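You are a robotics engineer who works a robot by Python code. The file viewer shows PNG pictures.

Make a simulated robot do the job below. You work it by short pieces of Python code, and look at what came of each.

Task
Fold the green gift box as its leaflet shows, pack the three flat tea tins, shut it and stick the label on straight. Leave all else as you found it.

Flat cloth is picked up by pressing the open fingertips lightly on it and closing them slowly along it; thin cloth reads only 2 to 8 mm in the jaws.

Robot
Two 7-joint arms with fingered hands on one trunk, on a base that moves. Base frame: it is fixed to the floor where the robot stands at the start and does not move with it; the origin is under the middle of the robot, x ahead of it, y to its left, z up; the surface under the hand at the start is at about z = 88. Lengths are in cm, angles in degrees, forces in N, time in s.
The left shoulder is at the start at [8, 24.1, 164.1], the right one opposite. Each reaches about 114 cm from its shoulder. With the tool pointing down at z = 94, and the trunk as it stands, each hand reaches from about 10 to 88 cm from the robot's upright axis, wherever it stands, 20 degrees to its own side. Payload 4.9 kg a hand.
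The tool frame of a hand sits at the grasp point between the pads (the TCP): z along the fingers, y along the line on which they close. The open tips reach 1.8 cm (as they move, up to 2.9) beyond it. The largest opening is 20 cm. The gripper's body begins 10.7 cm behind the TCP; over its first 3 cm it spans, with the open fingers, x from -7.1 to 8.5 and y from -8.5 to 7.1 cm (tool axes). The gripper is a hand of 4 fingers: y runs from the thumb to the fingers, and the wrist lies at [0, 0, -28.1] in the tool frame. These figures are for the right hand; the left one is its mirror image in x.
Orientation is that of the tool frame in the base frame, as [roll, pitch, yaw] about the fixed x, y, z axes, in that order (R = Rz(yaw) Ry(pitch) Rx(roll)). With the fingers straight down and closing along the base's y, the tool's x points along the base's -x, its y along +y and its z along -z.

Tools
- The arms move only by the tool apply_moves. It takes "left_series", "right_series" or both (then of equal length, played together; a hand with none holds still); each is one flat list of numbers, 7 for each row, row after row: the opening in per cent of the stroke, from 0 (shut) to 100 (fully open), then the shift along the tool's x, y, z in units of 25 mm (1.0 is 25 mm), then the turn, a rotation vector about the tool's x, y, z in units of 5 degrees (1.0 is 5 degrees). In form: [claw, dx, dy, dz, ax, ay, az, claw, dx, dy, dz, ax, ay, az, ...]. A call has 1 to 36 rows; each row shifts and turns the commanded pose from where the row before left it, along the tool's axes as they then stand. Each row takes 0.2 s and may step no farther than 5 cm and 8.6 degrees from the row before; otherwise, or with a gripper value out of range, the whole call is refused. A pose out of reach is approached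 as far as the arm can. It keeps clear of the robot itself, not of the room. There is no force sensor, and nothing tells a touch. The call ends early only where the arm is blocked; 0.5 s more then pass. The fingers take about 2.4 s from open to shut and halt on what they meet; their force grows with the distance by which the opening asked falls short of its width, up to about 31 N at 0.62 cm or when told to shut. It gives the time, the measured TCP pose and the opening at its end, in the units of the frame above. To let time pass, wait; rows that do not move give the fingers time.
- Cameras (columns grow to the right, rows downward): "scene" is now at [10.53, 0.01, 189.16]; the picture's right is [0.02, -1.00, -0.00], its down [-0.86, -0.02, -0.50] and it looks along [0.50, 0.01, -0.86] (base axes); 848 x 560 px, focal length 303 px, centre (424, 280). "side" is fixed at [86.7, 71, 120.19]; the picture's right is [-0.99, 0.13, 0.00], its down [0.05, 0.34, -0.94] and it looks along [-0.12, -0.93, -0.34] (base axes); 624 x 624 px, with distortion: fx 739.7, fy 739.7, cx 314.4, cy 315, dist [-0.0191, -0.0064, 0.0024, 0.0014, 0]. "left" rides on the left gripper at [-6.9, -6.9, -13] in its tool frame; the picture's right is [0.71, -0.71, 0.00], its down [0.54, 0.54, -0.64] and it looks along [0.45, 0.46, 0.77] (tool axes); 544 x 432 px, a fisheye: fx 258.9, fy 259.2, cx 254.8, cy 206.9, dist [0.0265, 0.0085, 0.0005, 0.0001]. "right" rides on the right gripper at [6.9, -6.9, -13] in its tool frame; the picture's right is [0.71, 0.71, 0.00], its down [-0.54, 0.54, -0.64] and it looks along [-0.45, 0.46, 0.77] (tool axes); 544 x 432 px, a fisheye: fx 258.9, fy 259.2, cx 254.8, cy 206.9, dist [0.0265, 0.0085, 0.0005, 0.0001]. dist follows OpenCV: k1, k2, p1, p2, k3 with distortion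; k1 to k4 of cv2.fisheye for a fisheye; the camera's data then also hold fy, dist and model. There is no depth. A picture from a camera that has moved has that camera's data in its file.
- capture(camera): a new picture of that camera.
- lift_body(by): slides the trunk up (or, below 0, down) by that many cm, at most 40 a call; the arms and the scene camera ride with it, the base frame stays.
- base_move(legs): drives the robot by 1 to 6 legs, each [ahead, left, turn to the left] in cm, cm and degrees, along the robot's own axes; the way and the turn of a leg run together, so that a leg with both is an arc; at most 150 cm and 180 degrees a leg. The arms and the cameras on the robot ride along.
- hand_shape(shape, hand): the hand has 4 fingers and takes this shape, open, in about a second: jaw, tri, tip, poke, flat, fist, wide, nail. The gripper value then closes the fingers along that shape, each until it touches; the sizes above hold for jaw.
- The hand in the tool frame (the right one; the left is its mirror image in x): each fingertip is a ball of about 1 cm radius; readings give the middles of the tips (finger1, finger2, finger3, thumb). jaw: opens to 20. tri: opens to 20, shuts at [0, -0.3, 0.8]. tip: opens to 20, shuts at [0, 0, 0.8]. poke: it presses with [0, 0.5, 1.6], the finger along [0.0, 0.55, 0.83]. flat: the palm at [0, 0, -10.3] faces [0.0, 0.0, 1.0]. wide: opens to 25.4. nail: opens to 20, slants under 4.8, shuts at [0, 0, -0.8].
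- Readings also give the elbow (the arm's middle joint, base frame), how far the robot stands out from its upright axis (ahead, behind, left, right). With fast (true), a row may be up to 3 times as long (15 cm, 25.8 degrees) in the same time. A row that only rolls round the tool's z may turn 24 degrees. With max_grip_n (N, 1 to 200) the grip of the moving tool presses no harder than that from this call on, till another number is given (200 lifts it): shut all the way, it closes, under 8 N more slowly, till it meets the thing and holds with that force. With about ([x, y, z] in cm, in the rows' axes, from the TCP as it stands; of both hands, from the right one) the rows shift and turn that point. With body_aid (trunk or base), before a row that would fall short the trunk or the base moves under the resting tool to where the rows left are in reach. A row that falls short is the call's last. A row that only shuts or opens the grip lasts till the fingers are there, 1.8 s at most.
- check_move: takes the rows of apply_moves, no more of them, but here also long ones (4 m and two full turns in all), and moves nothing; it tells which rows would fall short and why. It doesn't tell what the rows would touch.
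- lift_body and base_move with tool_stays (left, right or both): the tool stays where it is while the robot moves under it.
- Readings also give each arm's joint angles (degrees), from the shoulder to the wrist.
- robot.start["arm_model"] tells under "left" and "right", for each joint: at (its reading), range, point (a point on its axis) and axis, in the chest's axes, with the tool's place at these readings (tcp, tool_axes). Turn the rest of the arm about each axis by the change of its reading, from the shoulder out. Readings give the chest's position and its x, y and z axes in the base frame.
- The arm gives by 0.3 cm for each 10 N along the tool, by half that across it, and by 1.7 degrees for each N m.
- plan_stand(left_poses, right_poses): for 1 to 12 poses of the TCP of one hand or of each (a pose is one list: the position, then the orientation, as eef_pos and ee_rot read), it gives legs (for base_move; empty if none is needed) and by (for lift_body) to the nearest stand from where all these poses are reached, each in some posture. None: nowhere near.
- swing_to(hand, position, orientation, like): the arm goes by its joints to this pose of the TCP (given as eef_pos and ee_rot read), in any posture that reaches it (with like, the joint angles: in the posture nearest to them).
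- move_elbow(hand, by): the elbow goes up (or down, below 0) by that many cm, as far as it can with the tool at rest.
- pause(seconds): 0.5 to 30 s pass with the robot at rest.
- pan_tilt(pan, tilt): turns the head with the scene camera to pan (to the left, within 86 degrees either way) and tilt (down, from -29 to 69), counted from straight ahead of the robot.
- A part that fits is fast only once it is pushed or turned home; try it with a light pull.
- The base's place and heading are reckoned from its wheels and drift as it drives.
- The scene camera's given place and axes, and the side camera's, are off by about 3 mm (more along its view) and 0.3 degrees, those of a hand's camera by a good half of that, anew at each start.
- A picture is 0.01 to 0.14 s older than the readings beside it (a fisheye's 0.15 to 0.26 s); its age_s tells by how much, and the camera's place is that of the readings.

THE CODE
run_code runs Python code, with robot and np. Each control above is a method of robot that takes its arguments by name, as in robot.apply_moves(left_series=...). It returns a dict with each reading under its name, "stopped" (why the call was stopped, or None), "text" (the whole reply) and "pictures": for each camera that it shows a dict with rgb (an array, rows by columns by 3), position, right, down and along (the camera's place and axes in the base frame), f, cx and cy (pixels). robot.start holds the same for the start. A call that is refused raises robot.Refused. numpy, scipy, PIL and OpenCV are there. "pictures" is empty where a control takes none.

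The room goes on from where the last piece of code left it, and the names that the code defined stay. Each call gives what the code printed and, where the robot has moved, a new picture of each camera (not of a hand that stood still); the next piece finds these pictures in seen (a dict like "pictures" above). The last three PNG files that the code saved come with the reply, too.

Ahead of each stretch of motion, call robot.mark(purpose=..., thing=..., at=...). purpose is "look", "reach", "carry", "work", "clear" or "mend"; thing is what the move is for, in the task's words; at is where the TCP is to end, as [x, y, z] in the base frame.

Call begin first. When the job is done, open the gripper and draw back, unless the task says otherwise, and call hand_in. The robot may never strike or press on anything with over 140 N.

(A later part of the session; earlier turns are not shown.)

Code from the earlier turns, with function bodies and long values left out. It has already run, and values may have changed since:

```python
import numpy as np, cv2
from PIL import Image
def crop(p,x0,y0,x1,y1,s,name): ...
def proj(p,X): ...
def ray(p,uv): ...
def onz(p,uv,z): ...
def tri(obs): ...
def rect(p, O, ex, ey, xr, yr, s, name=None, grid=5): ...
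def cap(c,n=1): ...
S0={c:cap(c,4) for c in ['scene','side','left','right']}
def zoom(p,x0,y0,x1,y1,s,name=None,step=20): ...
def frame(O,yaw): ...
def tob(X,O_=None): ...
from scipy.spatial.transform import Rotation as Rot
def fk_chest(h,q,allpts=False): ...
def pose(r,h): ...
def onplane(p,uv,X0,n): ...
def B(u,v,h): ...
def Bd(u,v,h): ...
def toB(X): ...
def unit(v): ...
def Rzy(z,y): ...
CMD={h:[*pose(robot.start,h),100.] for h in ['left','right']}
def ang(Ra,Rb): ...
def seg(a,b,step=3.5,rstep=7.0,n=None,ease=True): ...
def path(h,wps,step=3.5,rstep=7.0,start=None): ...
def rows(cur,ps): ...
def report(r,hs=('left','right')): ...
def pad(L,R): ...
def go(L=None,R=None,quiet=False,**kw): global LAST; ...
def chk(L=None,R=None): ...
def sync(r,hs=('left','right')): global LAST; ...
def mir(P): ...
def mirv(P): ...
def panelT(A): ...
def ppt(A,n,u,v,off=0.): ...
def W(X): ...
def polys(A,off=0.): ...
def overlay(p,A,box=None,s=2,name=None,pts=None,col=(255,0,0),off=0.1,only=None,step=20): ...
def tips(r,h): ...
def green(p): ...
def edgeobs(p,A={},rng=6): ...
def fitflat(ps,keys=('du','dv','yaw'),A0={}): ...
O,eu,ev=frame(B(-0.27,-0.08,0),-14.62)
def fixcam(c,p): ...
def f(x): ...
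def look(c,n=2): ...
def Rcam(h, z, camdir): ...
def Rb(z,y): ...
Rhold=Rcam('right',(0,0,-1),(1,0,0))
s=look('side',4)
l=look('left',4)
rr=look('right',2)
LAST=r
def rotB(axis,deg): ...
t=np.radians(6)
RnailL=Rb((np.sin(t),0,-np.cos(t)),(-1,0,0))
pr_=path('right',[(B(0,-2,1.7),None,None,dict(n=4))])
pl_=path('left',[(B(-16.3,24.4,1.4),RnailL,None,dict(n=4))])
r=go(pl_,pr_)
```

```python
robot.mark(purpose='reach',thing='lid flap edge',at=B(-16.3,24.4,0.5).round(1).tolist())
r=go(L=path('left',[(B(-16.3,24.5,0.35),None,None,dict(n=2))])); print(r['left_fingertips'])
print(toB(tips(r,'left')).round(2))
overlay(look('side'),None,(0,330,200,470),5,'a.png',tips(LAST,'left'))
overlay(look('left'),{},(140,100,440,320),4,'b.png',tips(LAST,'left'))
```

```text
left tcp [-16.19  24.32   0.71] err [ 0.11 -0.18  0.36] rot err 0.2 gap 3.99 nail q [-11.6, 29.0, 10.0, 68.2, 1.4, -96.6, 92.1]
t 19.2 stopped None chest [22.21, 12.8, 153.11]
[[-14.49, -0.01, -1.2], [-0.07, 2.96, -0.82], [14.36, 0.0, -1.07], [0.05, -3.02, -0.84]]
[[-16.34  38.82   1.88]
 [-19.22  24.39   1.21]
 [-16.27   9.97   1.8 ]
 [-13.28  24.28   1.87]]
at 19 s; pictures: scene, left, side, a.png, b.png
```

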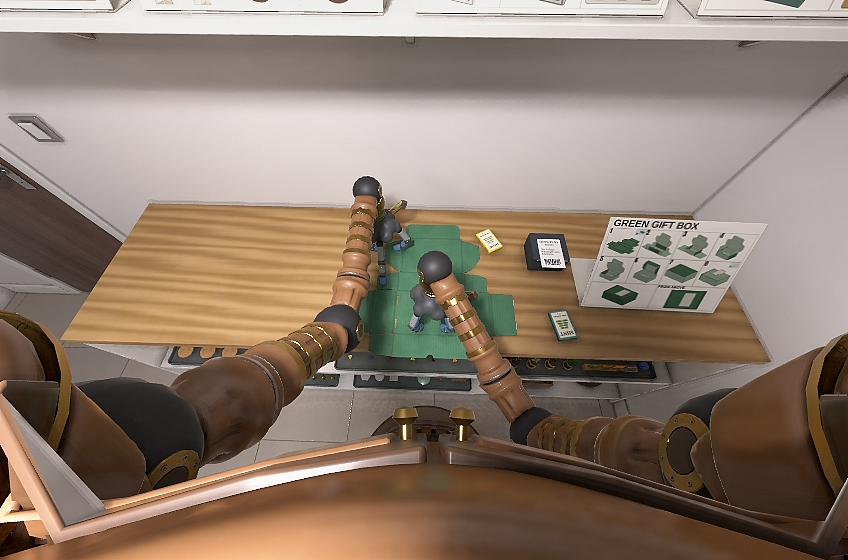

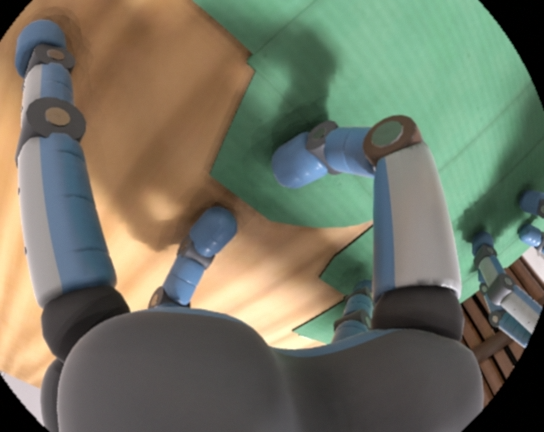

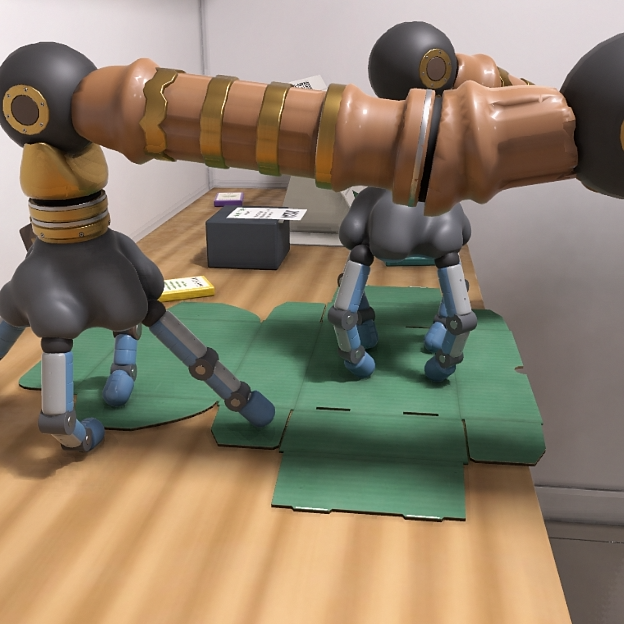

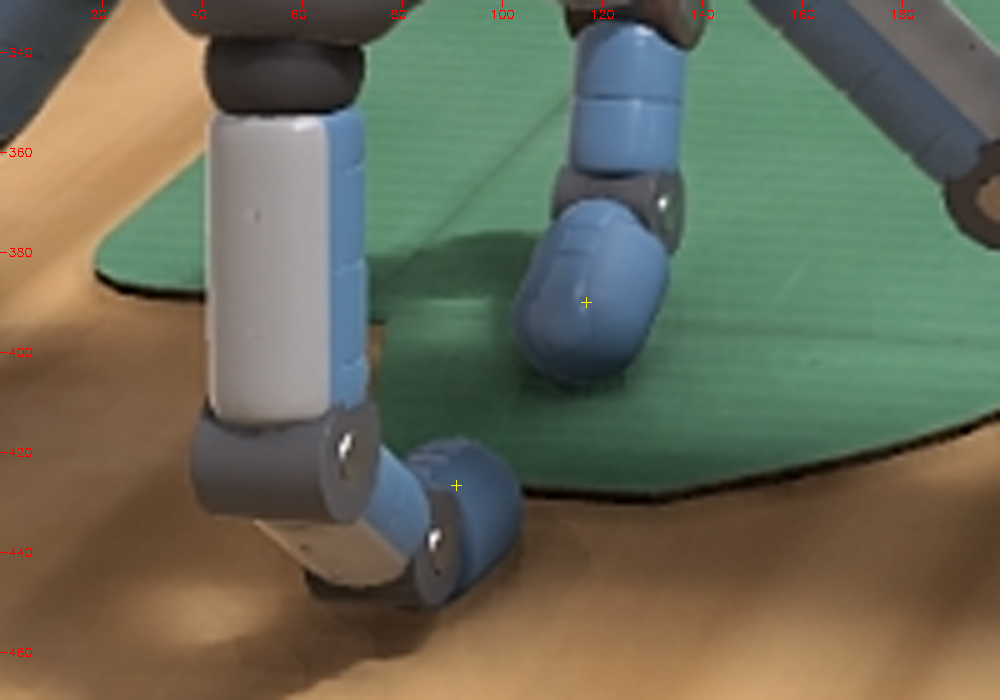

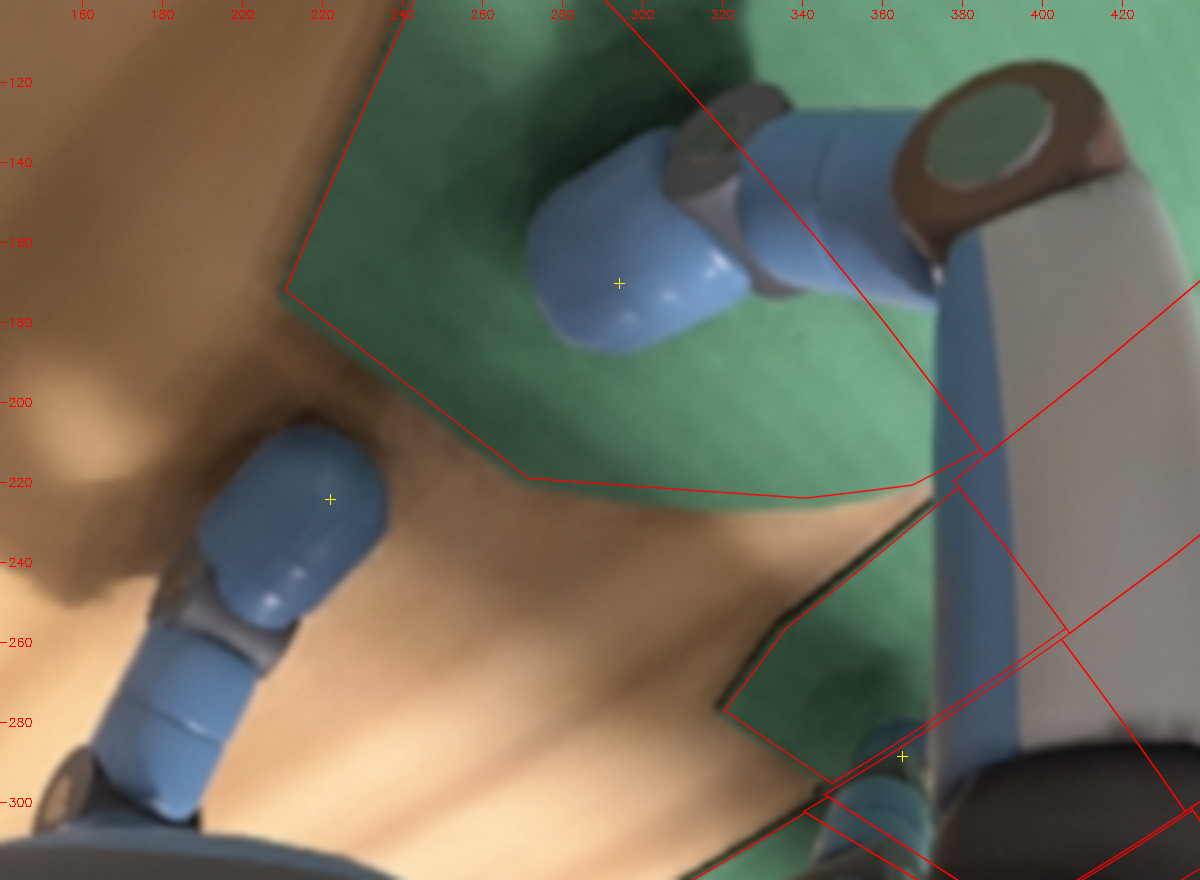

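```python
robot.mark(purpose='work',thing='lid flap edge',at=B(-14.8,24.5,0.3).round(1).tolist())
r=go(L=path('left',[(B(-16.2,24.5,0.0),None,None,dict(n=1)),(B(-14.8,24.5,0.0),None,None,dict(n=4))])); print(r['left_fingertips'])
print(toB(tips(r,'left')).round(2))
s=look('side')
overlay(s,{},(0,290,300,470),4,'a.png',tips(LAST,'left'))
overlay(look('left'),{},(140,100,440,320),4,'b.png',tips(LAST,'left'))
```

```text
left tcp [-14.96  24.31   0.44] err [-0.16 -0.19  0.44] rot err 0.4 gap 4.03 nail q [-12.6, 29.2, 9.7, 67.6, 1.2, -96.0, 93.4]
t 20.7 stopped None chest [22.15, 12.83, 153.11]
[[-14.49, -0.01, -1.2], [-0.07, 2.96, -0.82], [14.36, 0.0, -1.07], [0.05, -3.02, -0.84]]
[[-15.15  38.8    1.58]
 [-17.99  24.36   0.95]
 [-14.99   9.95   1.55]
 [-12.04  24.28   1.59]]
at 21 s; pictures: scene, left, side, a.png, b.png
```

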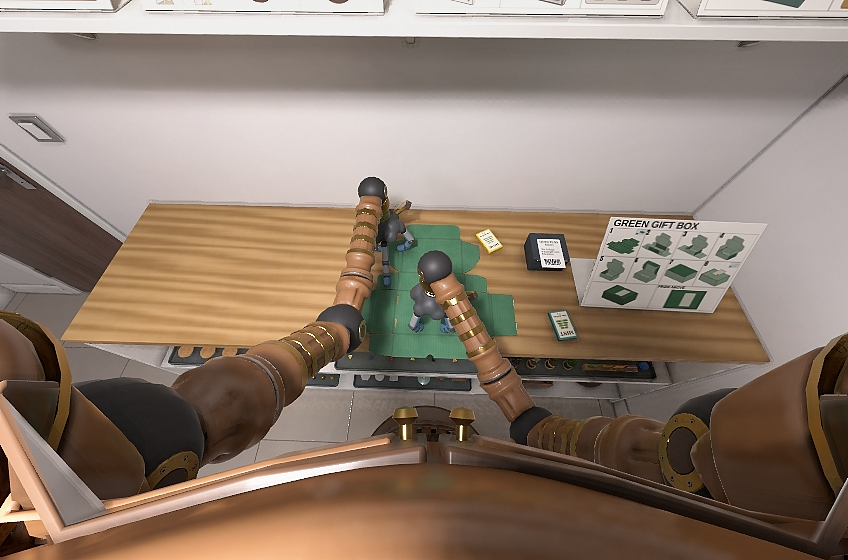

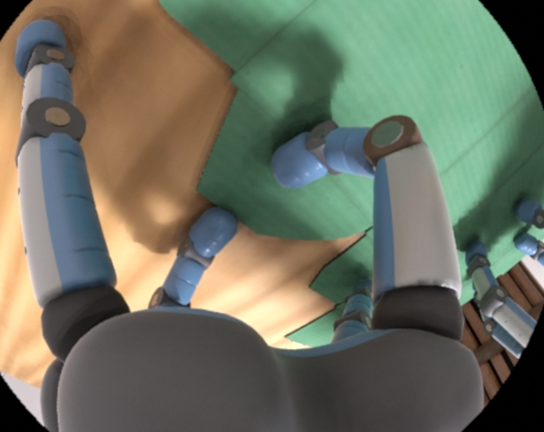

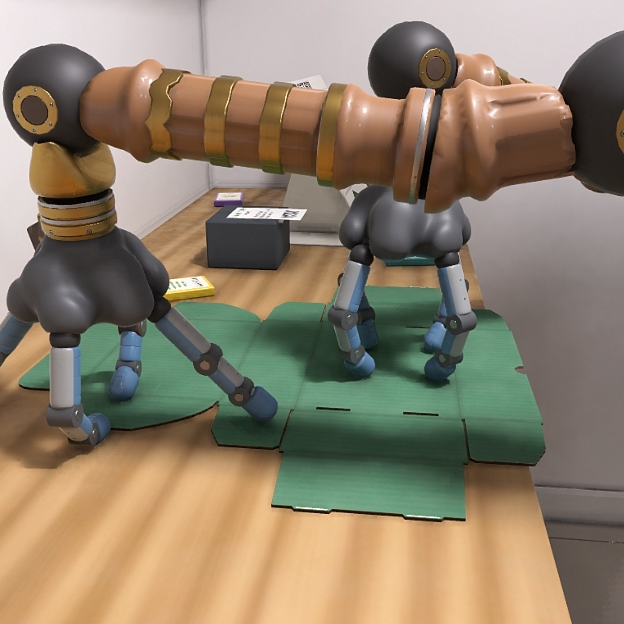

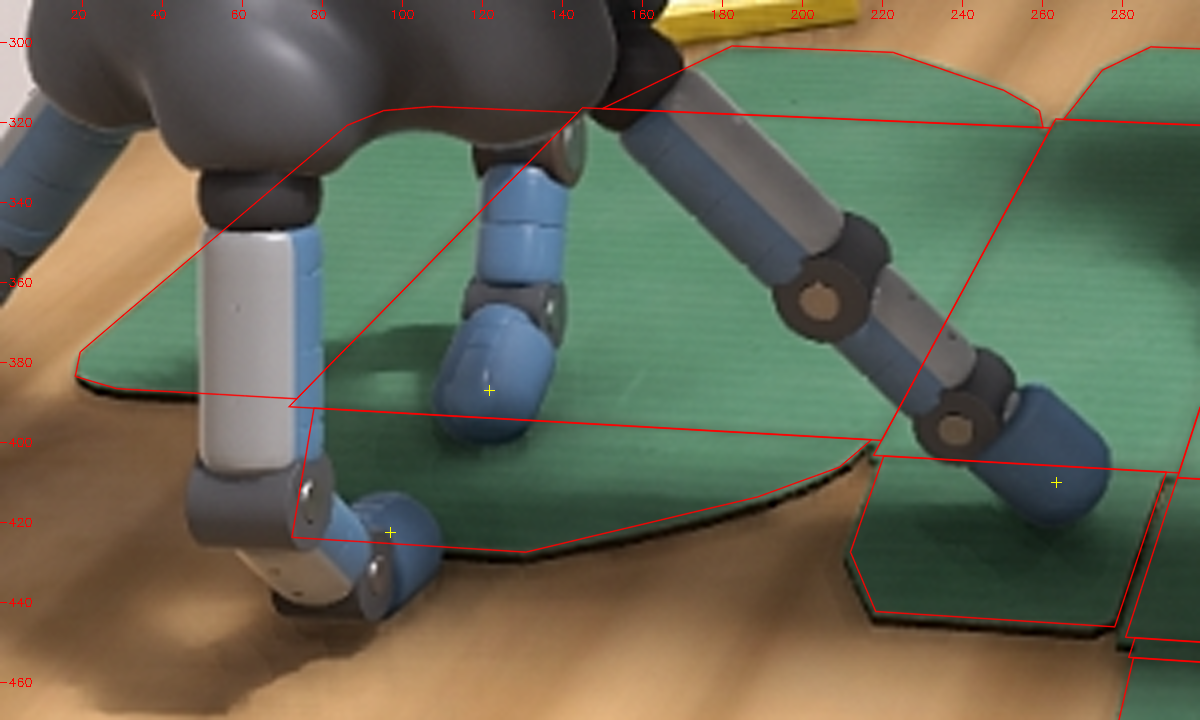

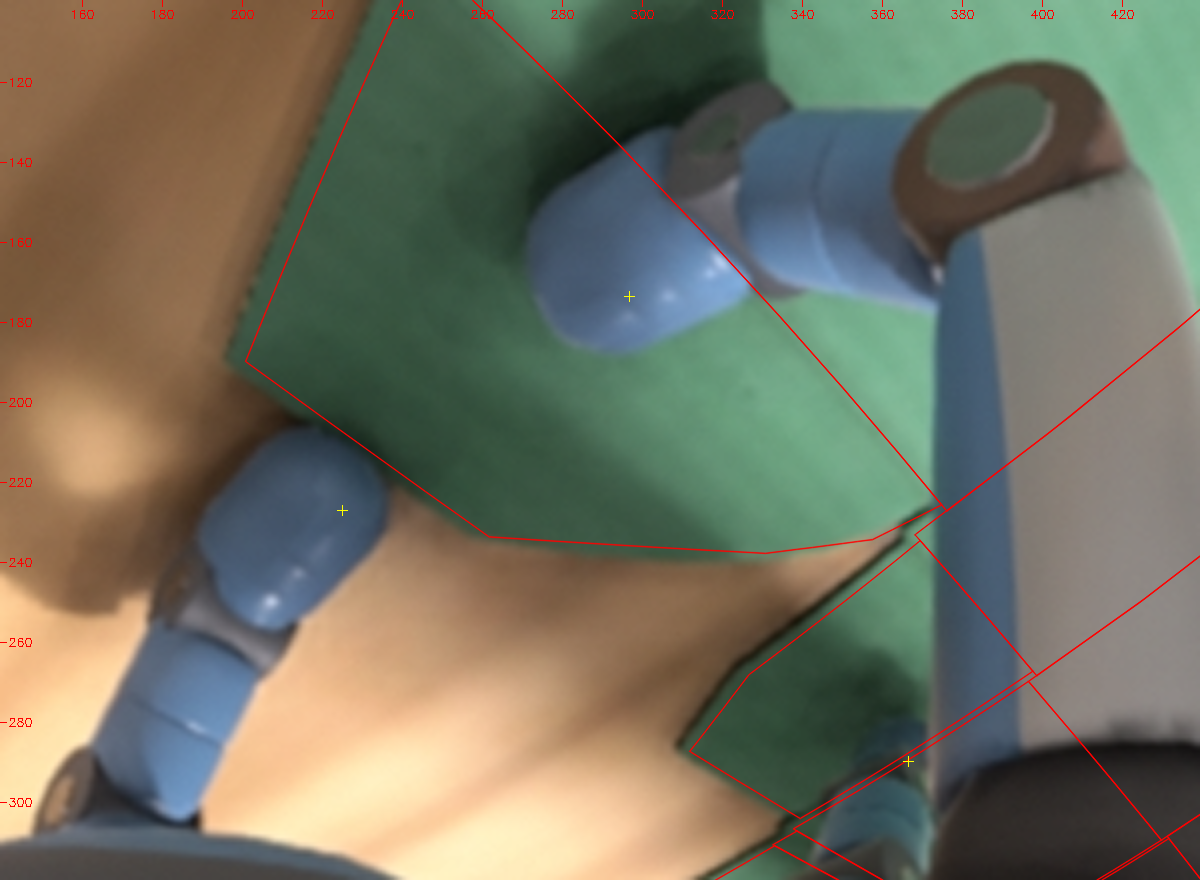

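```python
l=look('left',3); p,R=pose(LAST,'left')
cam_t=dict(l); cam_t.update(position=np.array([-6.9,-6.9,-13.]),right=np.array([.7071,-.7071,0]),down=unit([.5418,.5418,-.6425]),along=unit([.4544,.4544,.7662]))
print(R.T@(l['position']-p),R.T@l['along'])
for n,uv in [('thumb DIP',(318.5,133)),('thumb PIP',(388,132)),('f2 DIP',(183,243))]:
    print(n,onplane(cam_t,uv,[-1.1,0,0],np.array([1.,0,0])).round(2))
print(proj(cam_t,LAST['left_fingertips']))
print(fitflat([l],('du','dv','yaw','dh')))
zoom(l,170,170,270,270,10,'a.png')
zoom(look('side',4),50,370,150,460,10,'b.png')
```

```text
[ -7.03807858  -6.86037971 -12.9782025 ] [0.45106344 0.45588243 0.76728257]
thumb DIP [-1.1  -5.54 -1.3 ]
thumb PIP [-1.1  -7.99 -4.77]
f2 DIP [-1.1   6.   -1.16]
[[ 48.02047296  45.93288005]
 [222.21973726 225.42863149]
 [364.32417591 288.88964845]
 [293.7778506  171.9323496 ]]
({'du': -0.17, 'dv': 0.28, 'yaw': -0.0, 'dh': 0.1}, [35], 0.9983448849942724)
at 21 s; pictures: a.png, b.png
```

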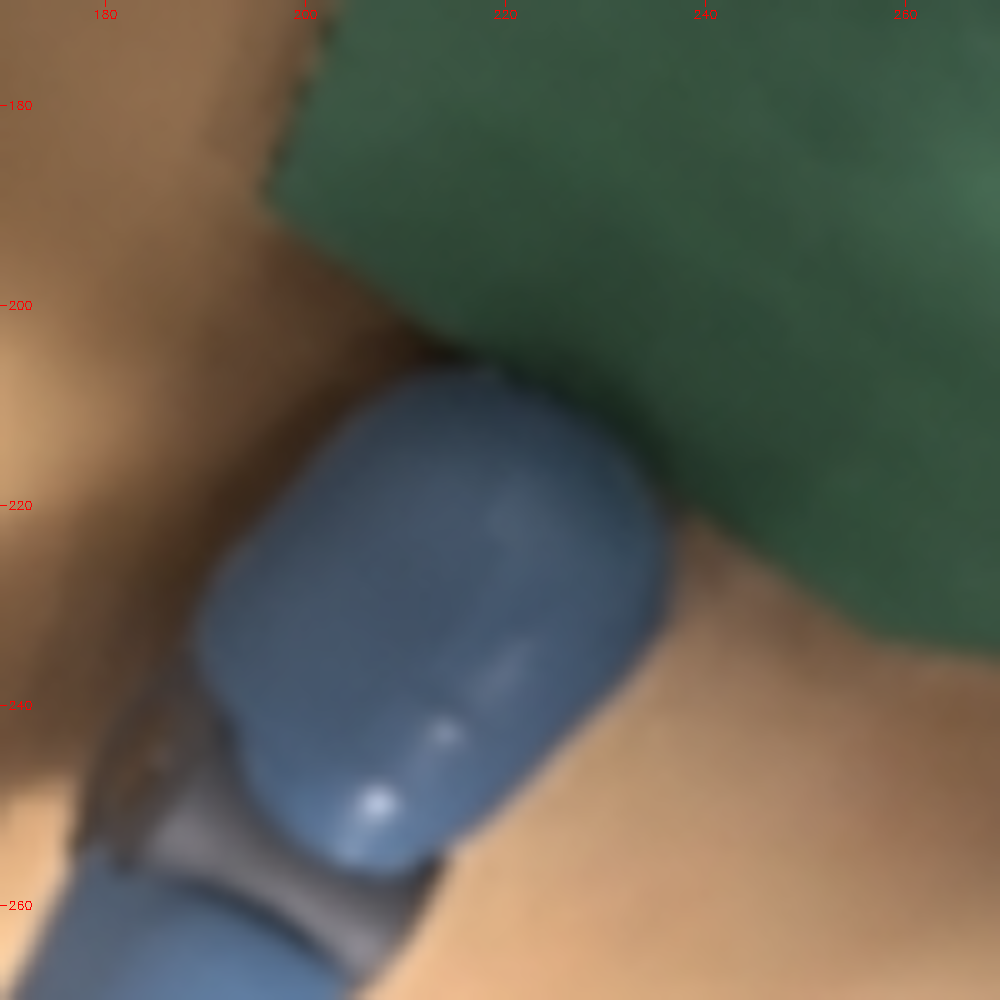

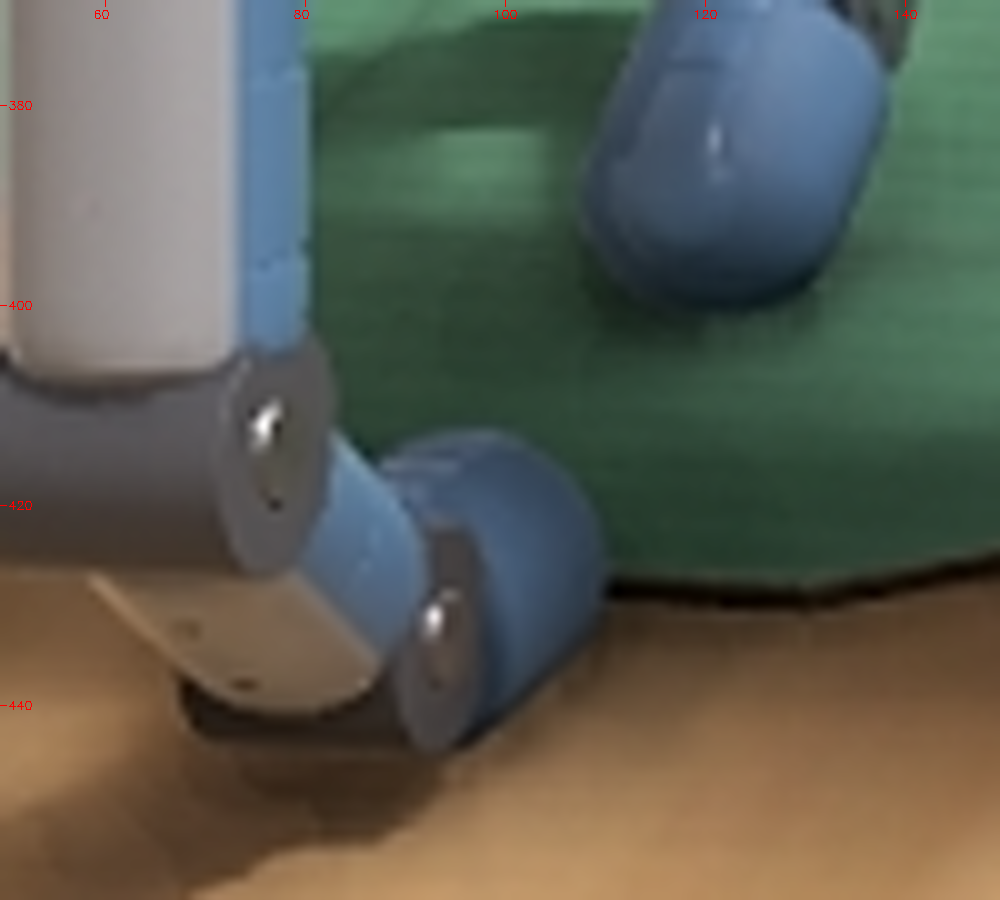

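```python
r=go(L=path('left',[(B(-14.8,24.5,-0.22),None,None,dict(n=1)),(B(-14.0,24.5,-0.22),None,None,dict(n=3))])); print(r['left_fingertips'])
print(toB(tips(r,'left')).round(2))
s=look('side'); l=look('left')
print(fitflat([s]))
overlay(s,{},(0,290,300,470),4,'a.png',tips(LAST,'left'))
overlay(l,{},(140,100,440,320),4,'b.png',tips(LAST,'left'))
```

```text
left tcp [-14.39  24.32   0.38] err [-0.39 -0.18  0.6 ] rot err 0.6 gap 4.09 nail q [-13.2, 29.4, 9.4, 67.2, 0.7, -95.8, 93.9]
t 22.0 stopped None chest [22.05, 12.77, 153.06]
[[-14.49, -0.01, -1.2], [-0.13, 3.17, -0.78], [14.36, 0.0, -1.07], [0.05, -3.02, -0.84]]
[[-14.45  38.81   1.58]
 [-17.62  24.46   0.86]
 [-14.54   9.96   1.45]
 [-11.46  24.26   1.5 ]]
({'du': 0.11, 'dv': -0.19, 'yaw': -1.07}, [70], 0.6331638133334299)
at 22 s; pictures: scene, left, side, a.png, b.png
```

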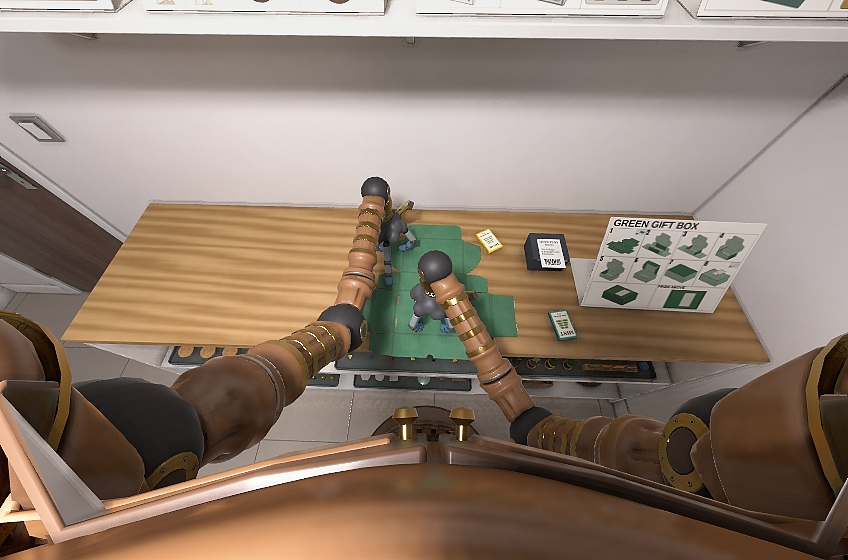

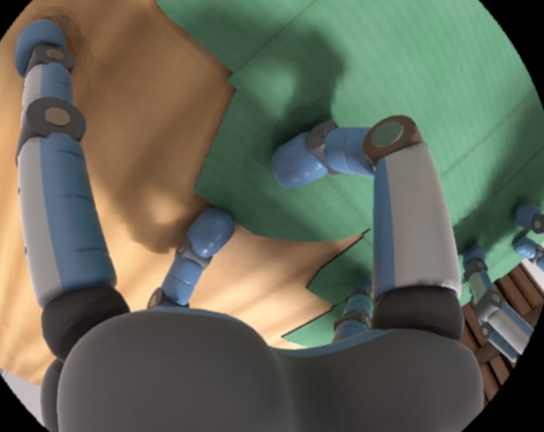

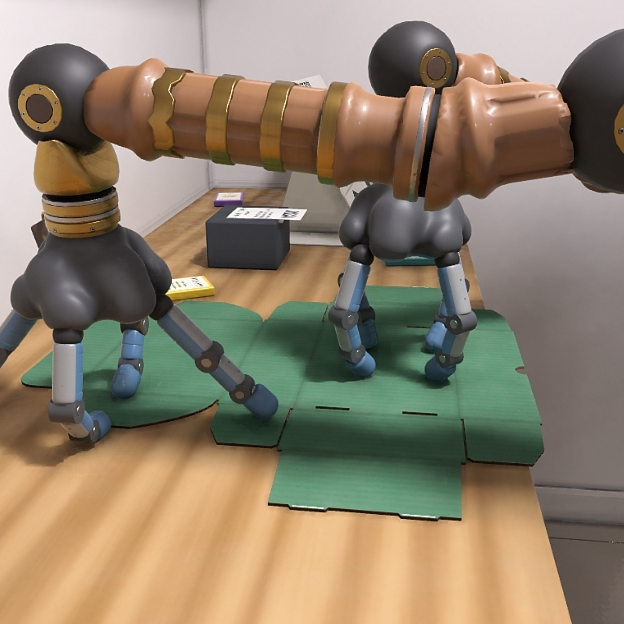

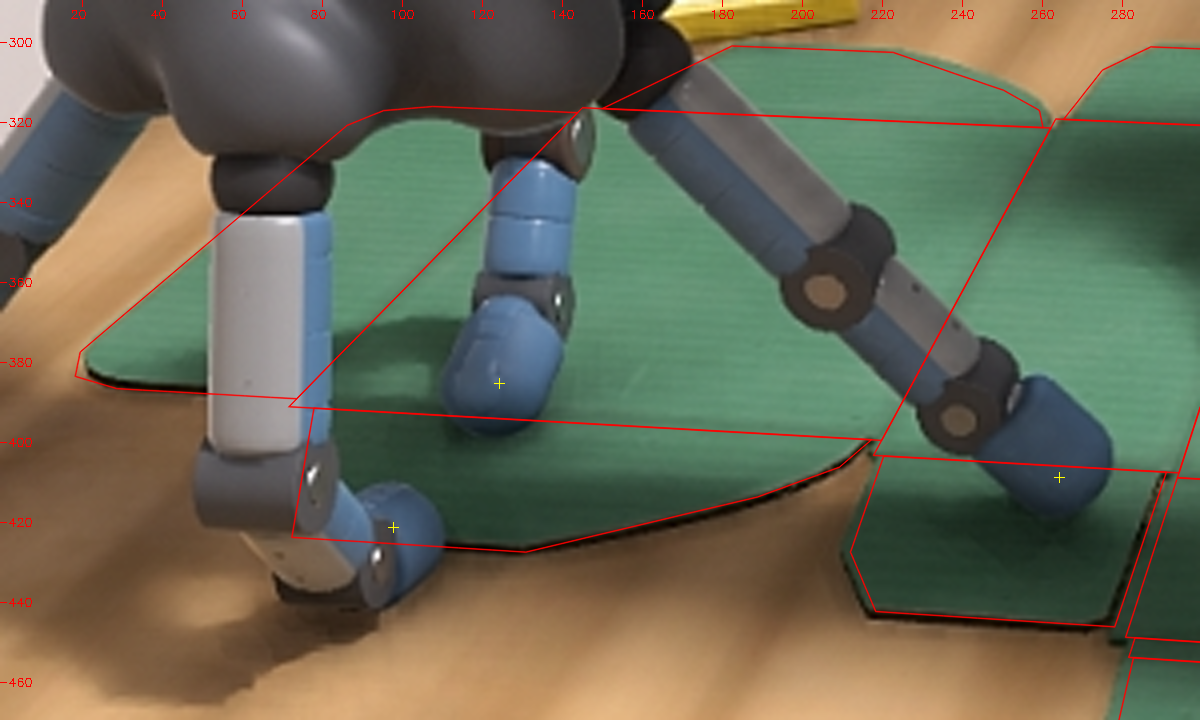

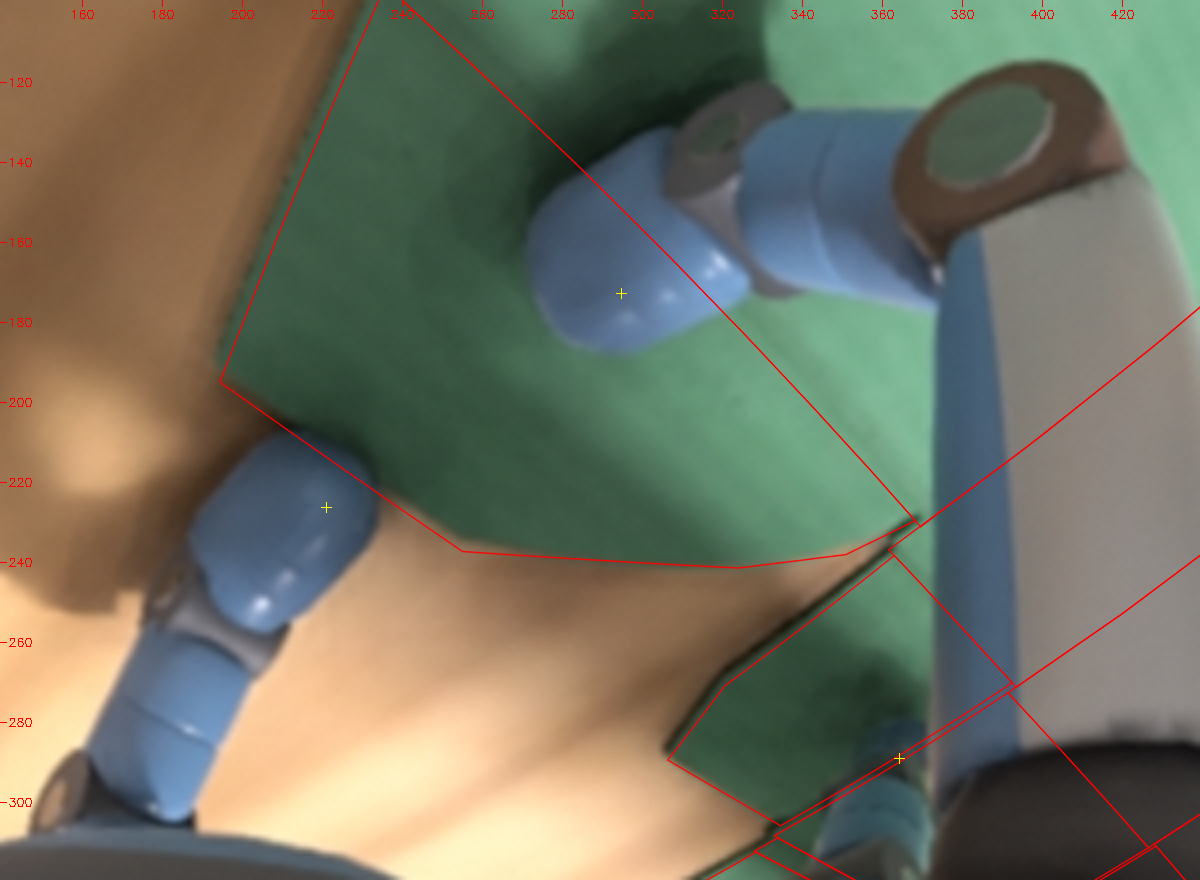

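```python
robot.mark(purpose='work',thing='lid flap',at=B(-13.2,24.5,2.2).round(1).tolist())
r=go(L=path('left',[(B(-13.85,24.5,0.5),None,None,dict(n=2)),(B(-13.6,24.5,1.3),None,None,dict(n=2)),(B(-13.1,24.5,2.2),None,None,dict(n=2))])); print(r['left_fingertips'])
print(toB(tips(r,'left')).round(2))
s=look('side'); l=look('left')
A=fitflat([s])[0]; print(A)
overlay(s,A,(0,290,300,470),4,'a.png',tips(LAST,'left'))
overlay(l,A,(140,100,440,320),4,'b.png',tips(LAST,'left'))
```

```text
left tcp [-13.25  24.2    2.51] err [-0.15 -0.3   0.31] rot err 0.2 gap 3.92 nail q [-14.0, 29.4, 9.5, 70.0, 1.4, -98.5, 94.6]
t 23.6 stopped None chest [22.23, 12.72, 153.01]
[[-14.49, -0.01, -1.2], [0.0, 2.89, -0.85], [14.36, 0.0, -1.07], [-0.02, -2.91, -0.82]]
[[-13.32  38.69   3.7 ]
 [-16.21  24.21   3.05]
 [-13.4    9.84   3.57]
 [-10.44  24.21   3.63]]
{'du': 0.27, 'dv': -0.22, 'yaw': -2.08}
at 24 s; pictures: scene, left, side, a.png, b.png
```

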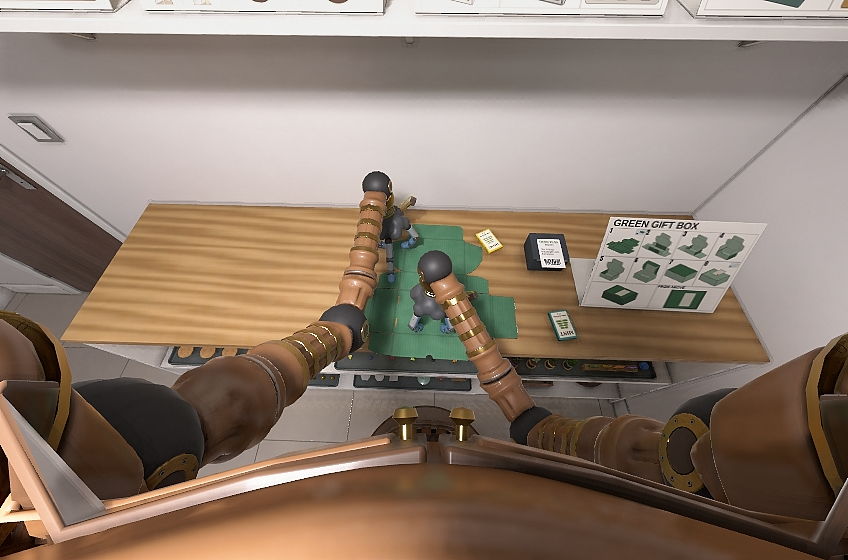

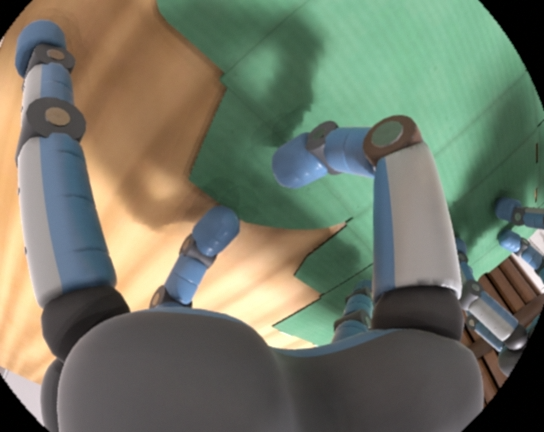

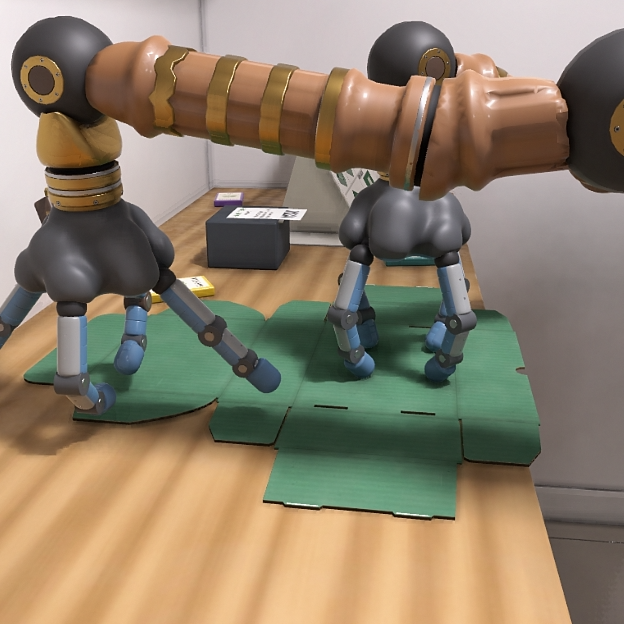

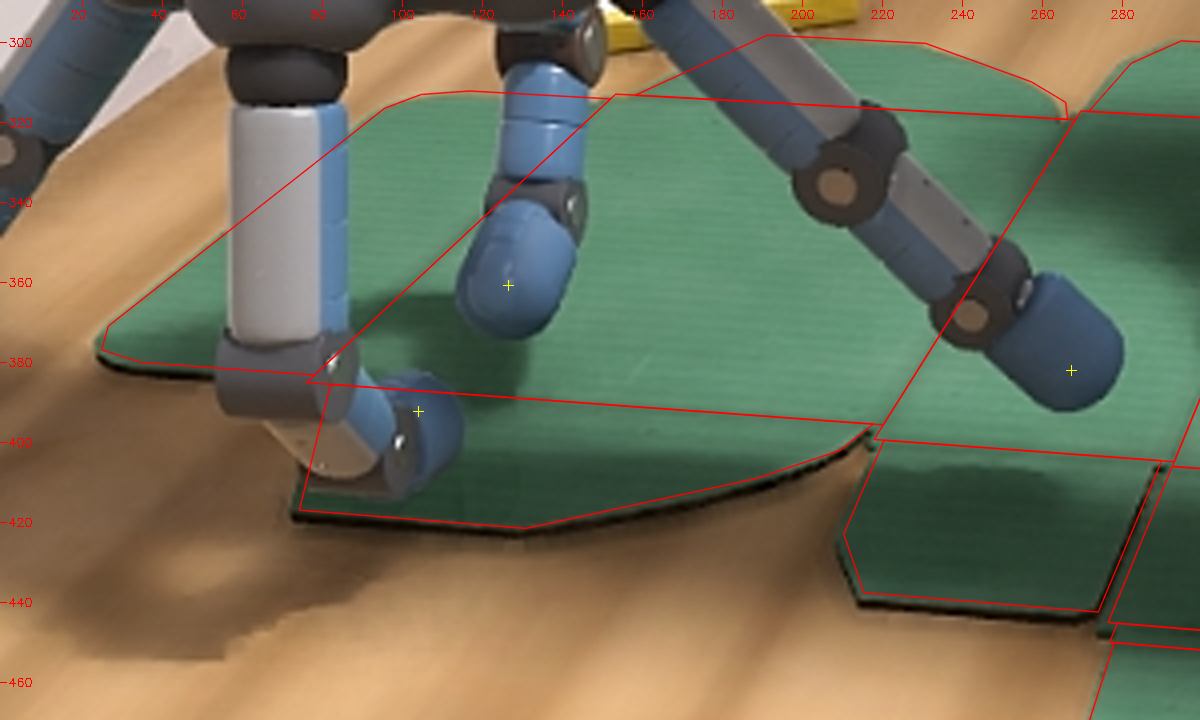

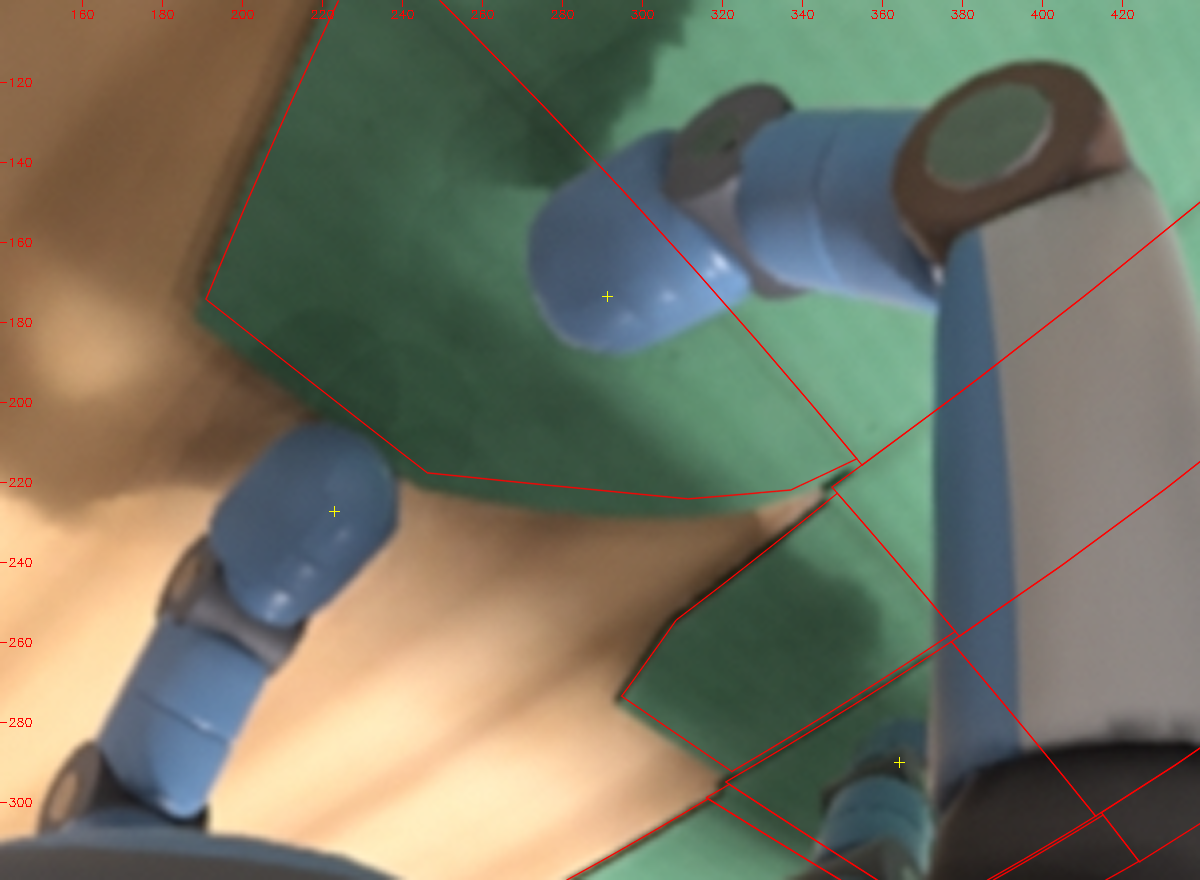

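```python
s=look('side',3); c=look('scene',3)
a=rect(s,O,eu,ev,(-40,40),(-20,-4),15); b=rect(c,O,eu,ev,(-40,40),(-20,-4),15)
a0=rect(fixcam('side',S0['side']),O,eu,ev,(-40,40),(-20,-4),15)
Image.fromarray(np.vstack([a,b,a0])).save('a.png')
for uv in [(547,620),(483,307),(456,192)]: print(toB(onz(s,uv,88)).round(2))
Rh2=rotB((0,0,1),2.0)@Rhold
def about(pose_,pt,axis,deg):
    M=rotB(axis,deg); P=B(*pt); return [P+M@(pose_[0]-P),M@pose_[1],pose_[2]]
pr_=path('right',[(B(0,-11.9,1.75),Rh2,None)],step=1.2)
pt=[about(pr_[-1],(0,-12.6,0),(1,0,0),a) for a in np.linspace(2,16,8)]
print(toB(pt[-1][0]),toB(O+pt[-1][1][:,2]))
r=chk(R=pr_+pt)
```

```text
[-36.62 -11.31   0.  ]
[ 20.25 -12.57   0.  ]
[102.4  -13.64   0.  ]
[-7.05826693e-16 -1.24094822e+01  1.87515412e+00] [-1.00103422e-15  2.75637356e-01 -9.61261696e-01]
every row is in reach
right fingertips at the last pose, as now bent (base frame): [[54.0, 0.2, 88.1], [55.8, 7.2, 88.1], [62.3, 5.7, 90.0], [60.7, -1.2, 90.1]]
at 24 s; pictures: scene, side, a.png
```

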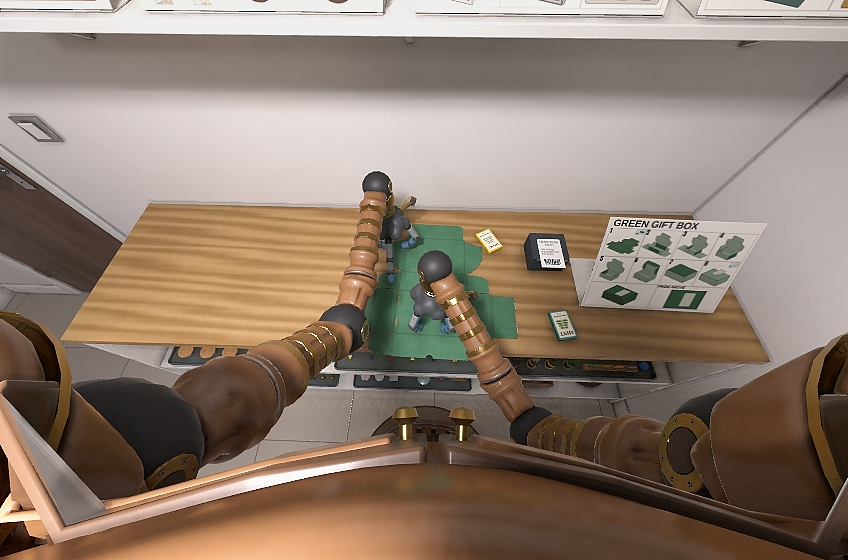

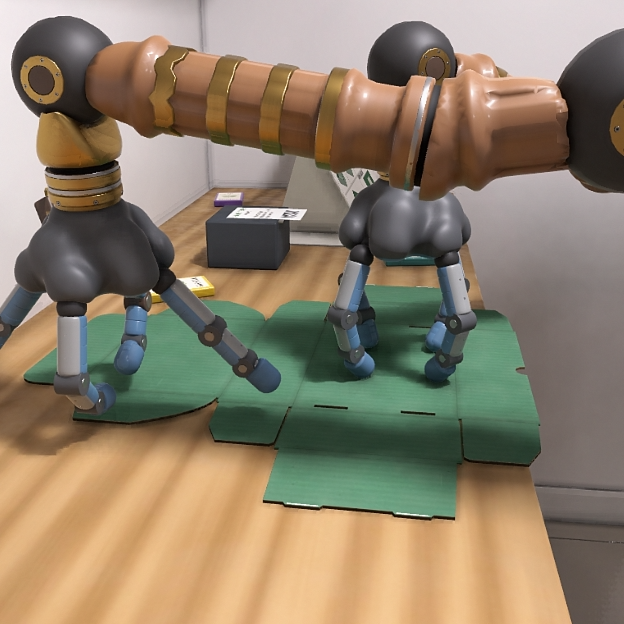

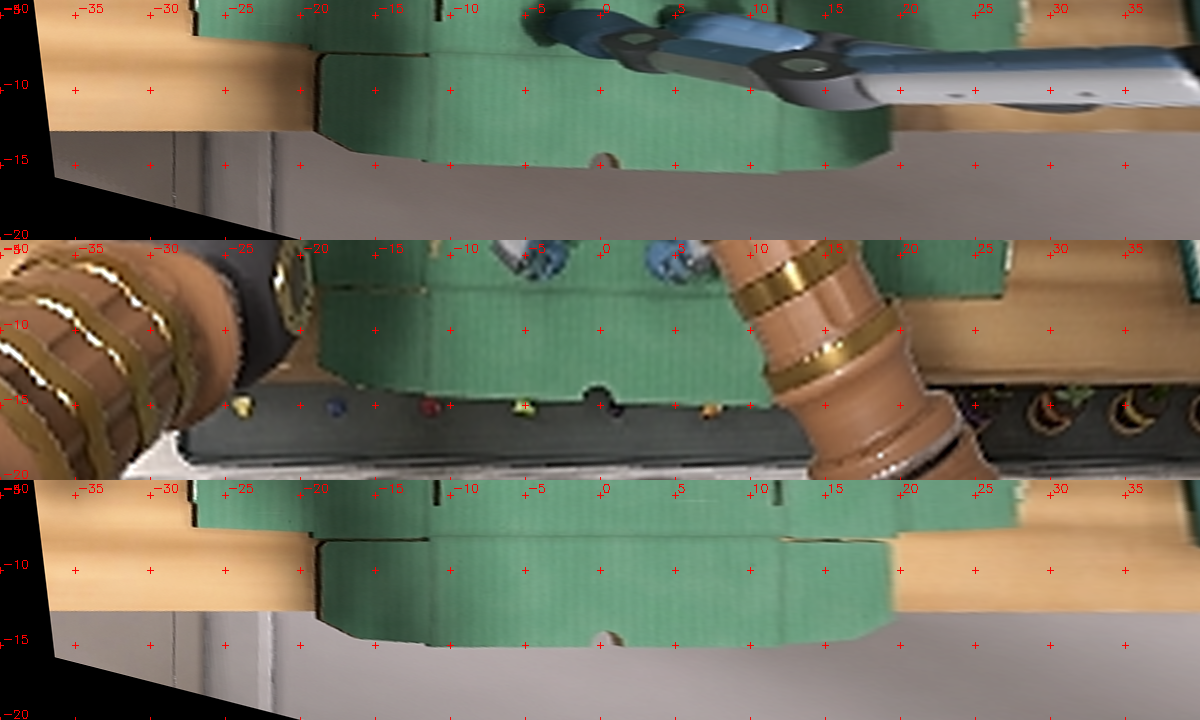

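```python
robot.mark(purpose='work',thing='green gift box blank: draw it over the table edge',at=B(0,-11.9,2.2).round(1).tolist())
pl_=path('left',[(B(-15,23.5,5),None,None,dict(n=2)),(B(-22,19,10),None,None,dict(n=len(pr_)-2))])
r=go(pl_,pr_)
r=robot.hand_shape(shape='poke',hand='left'); LAST=r; CMD['left'][2]=100
print(r['left_fingertips'],r['left_finger_gap'],r['right_fingertips'])
s=look('side'); l=look('left')
A=fitflat([s],A0={'dv':-10})[0]; print(A)
overlay(s,A,None,1.9,'a.png',tips(LAST,'left'),step=50)
overlay(l,A,None,2,'b.png',tips(LAST,'left'),step=50)
```

```text
left tcp [-22.01  18.92  10.22] err [-0.01 -0.08  0.22] rot err 0.4 gap 3.92 nail q [-9.0, 23.6, 11.3, 90.3, 1.8, -113.7, 88.0]
right tcp [  0.1  -11.86   2.2 ] err [0.1  0.04 0.45] rot err 0.4 gap 8.07 jaw q [18.6, -13.8, -47.9, 118.5, -11.0, -108.8, -111.0]
t 26.0 stopped None chest [22.17, 12.82, 153.03]
[[-3.2, 0.05, -3.38], [0.08, 3.29, -3.35], [3.34, -0.01, -3.56], [0.01, 0.09, 0.65]] 0.02 [[5.0, -0.05, 0.77], [-0.01, 5.01, 0.77], [-4.9, 0.02, 0.78], [0.02, -4.96, 0.77]]
{'dv': 31.63, 'du': -5.61, 'yaw': -90.96}
at 28 s; pictures: scene, right, left, side, a.png, b.png
```

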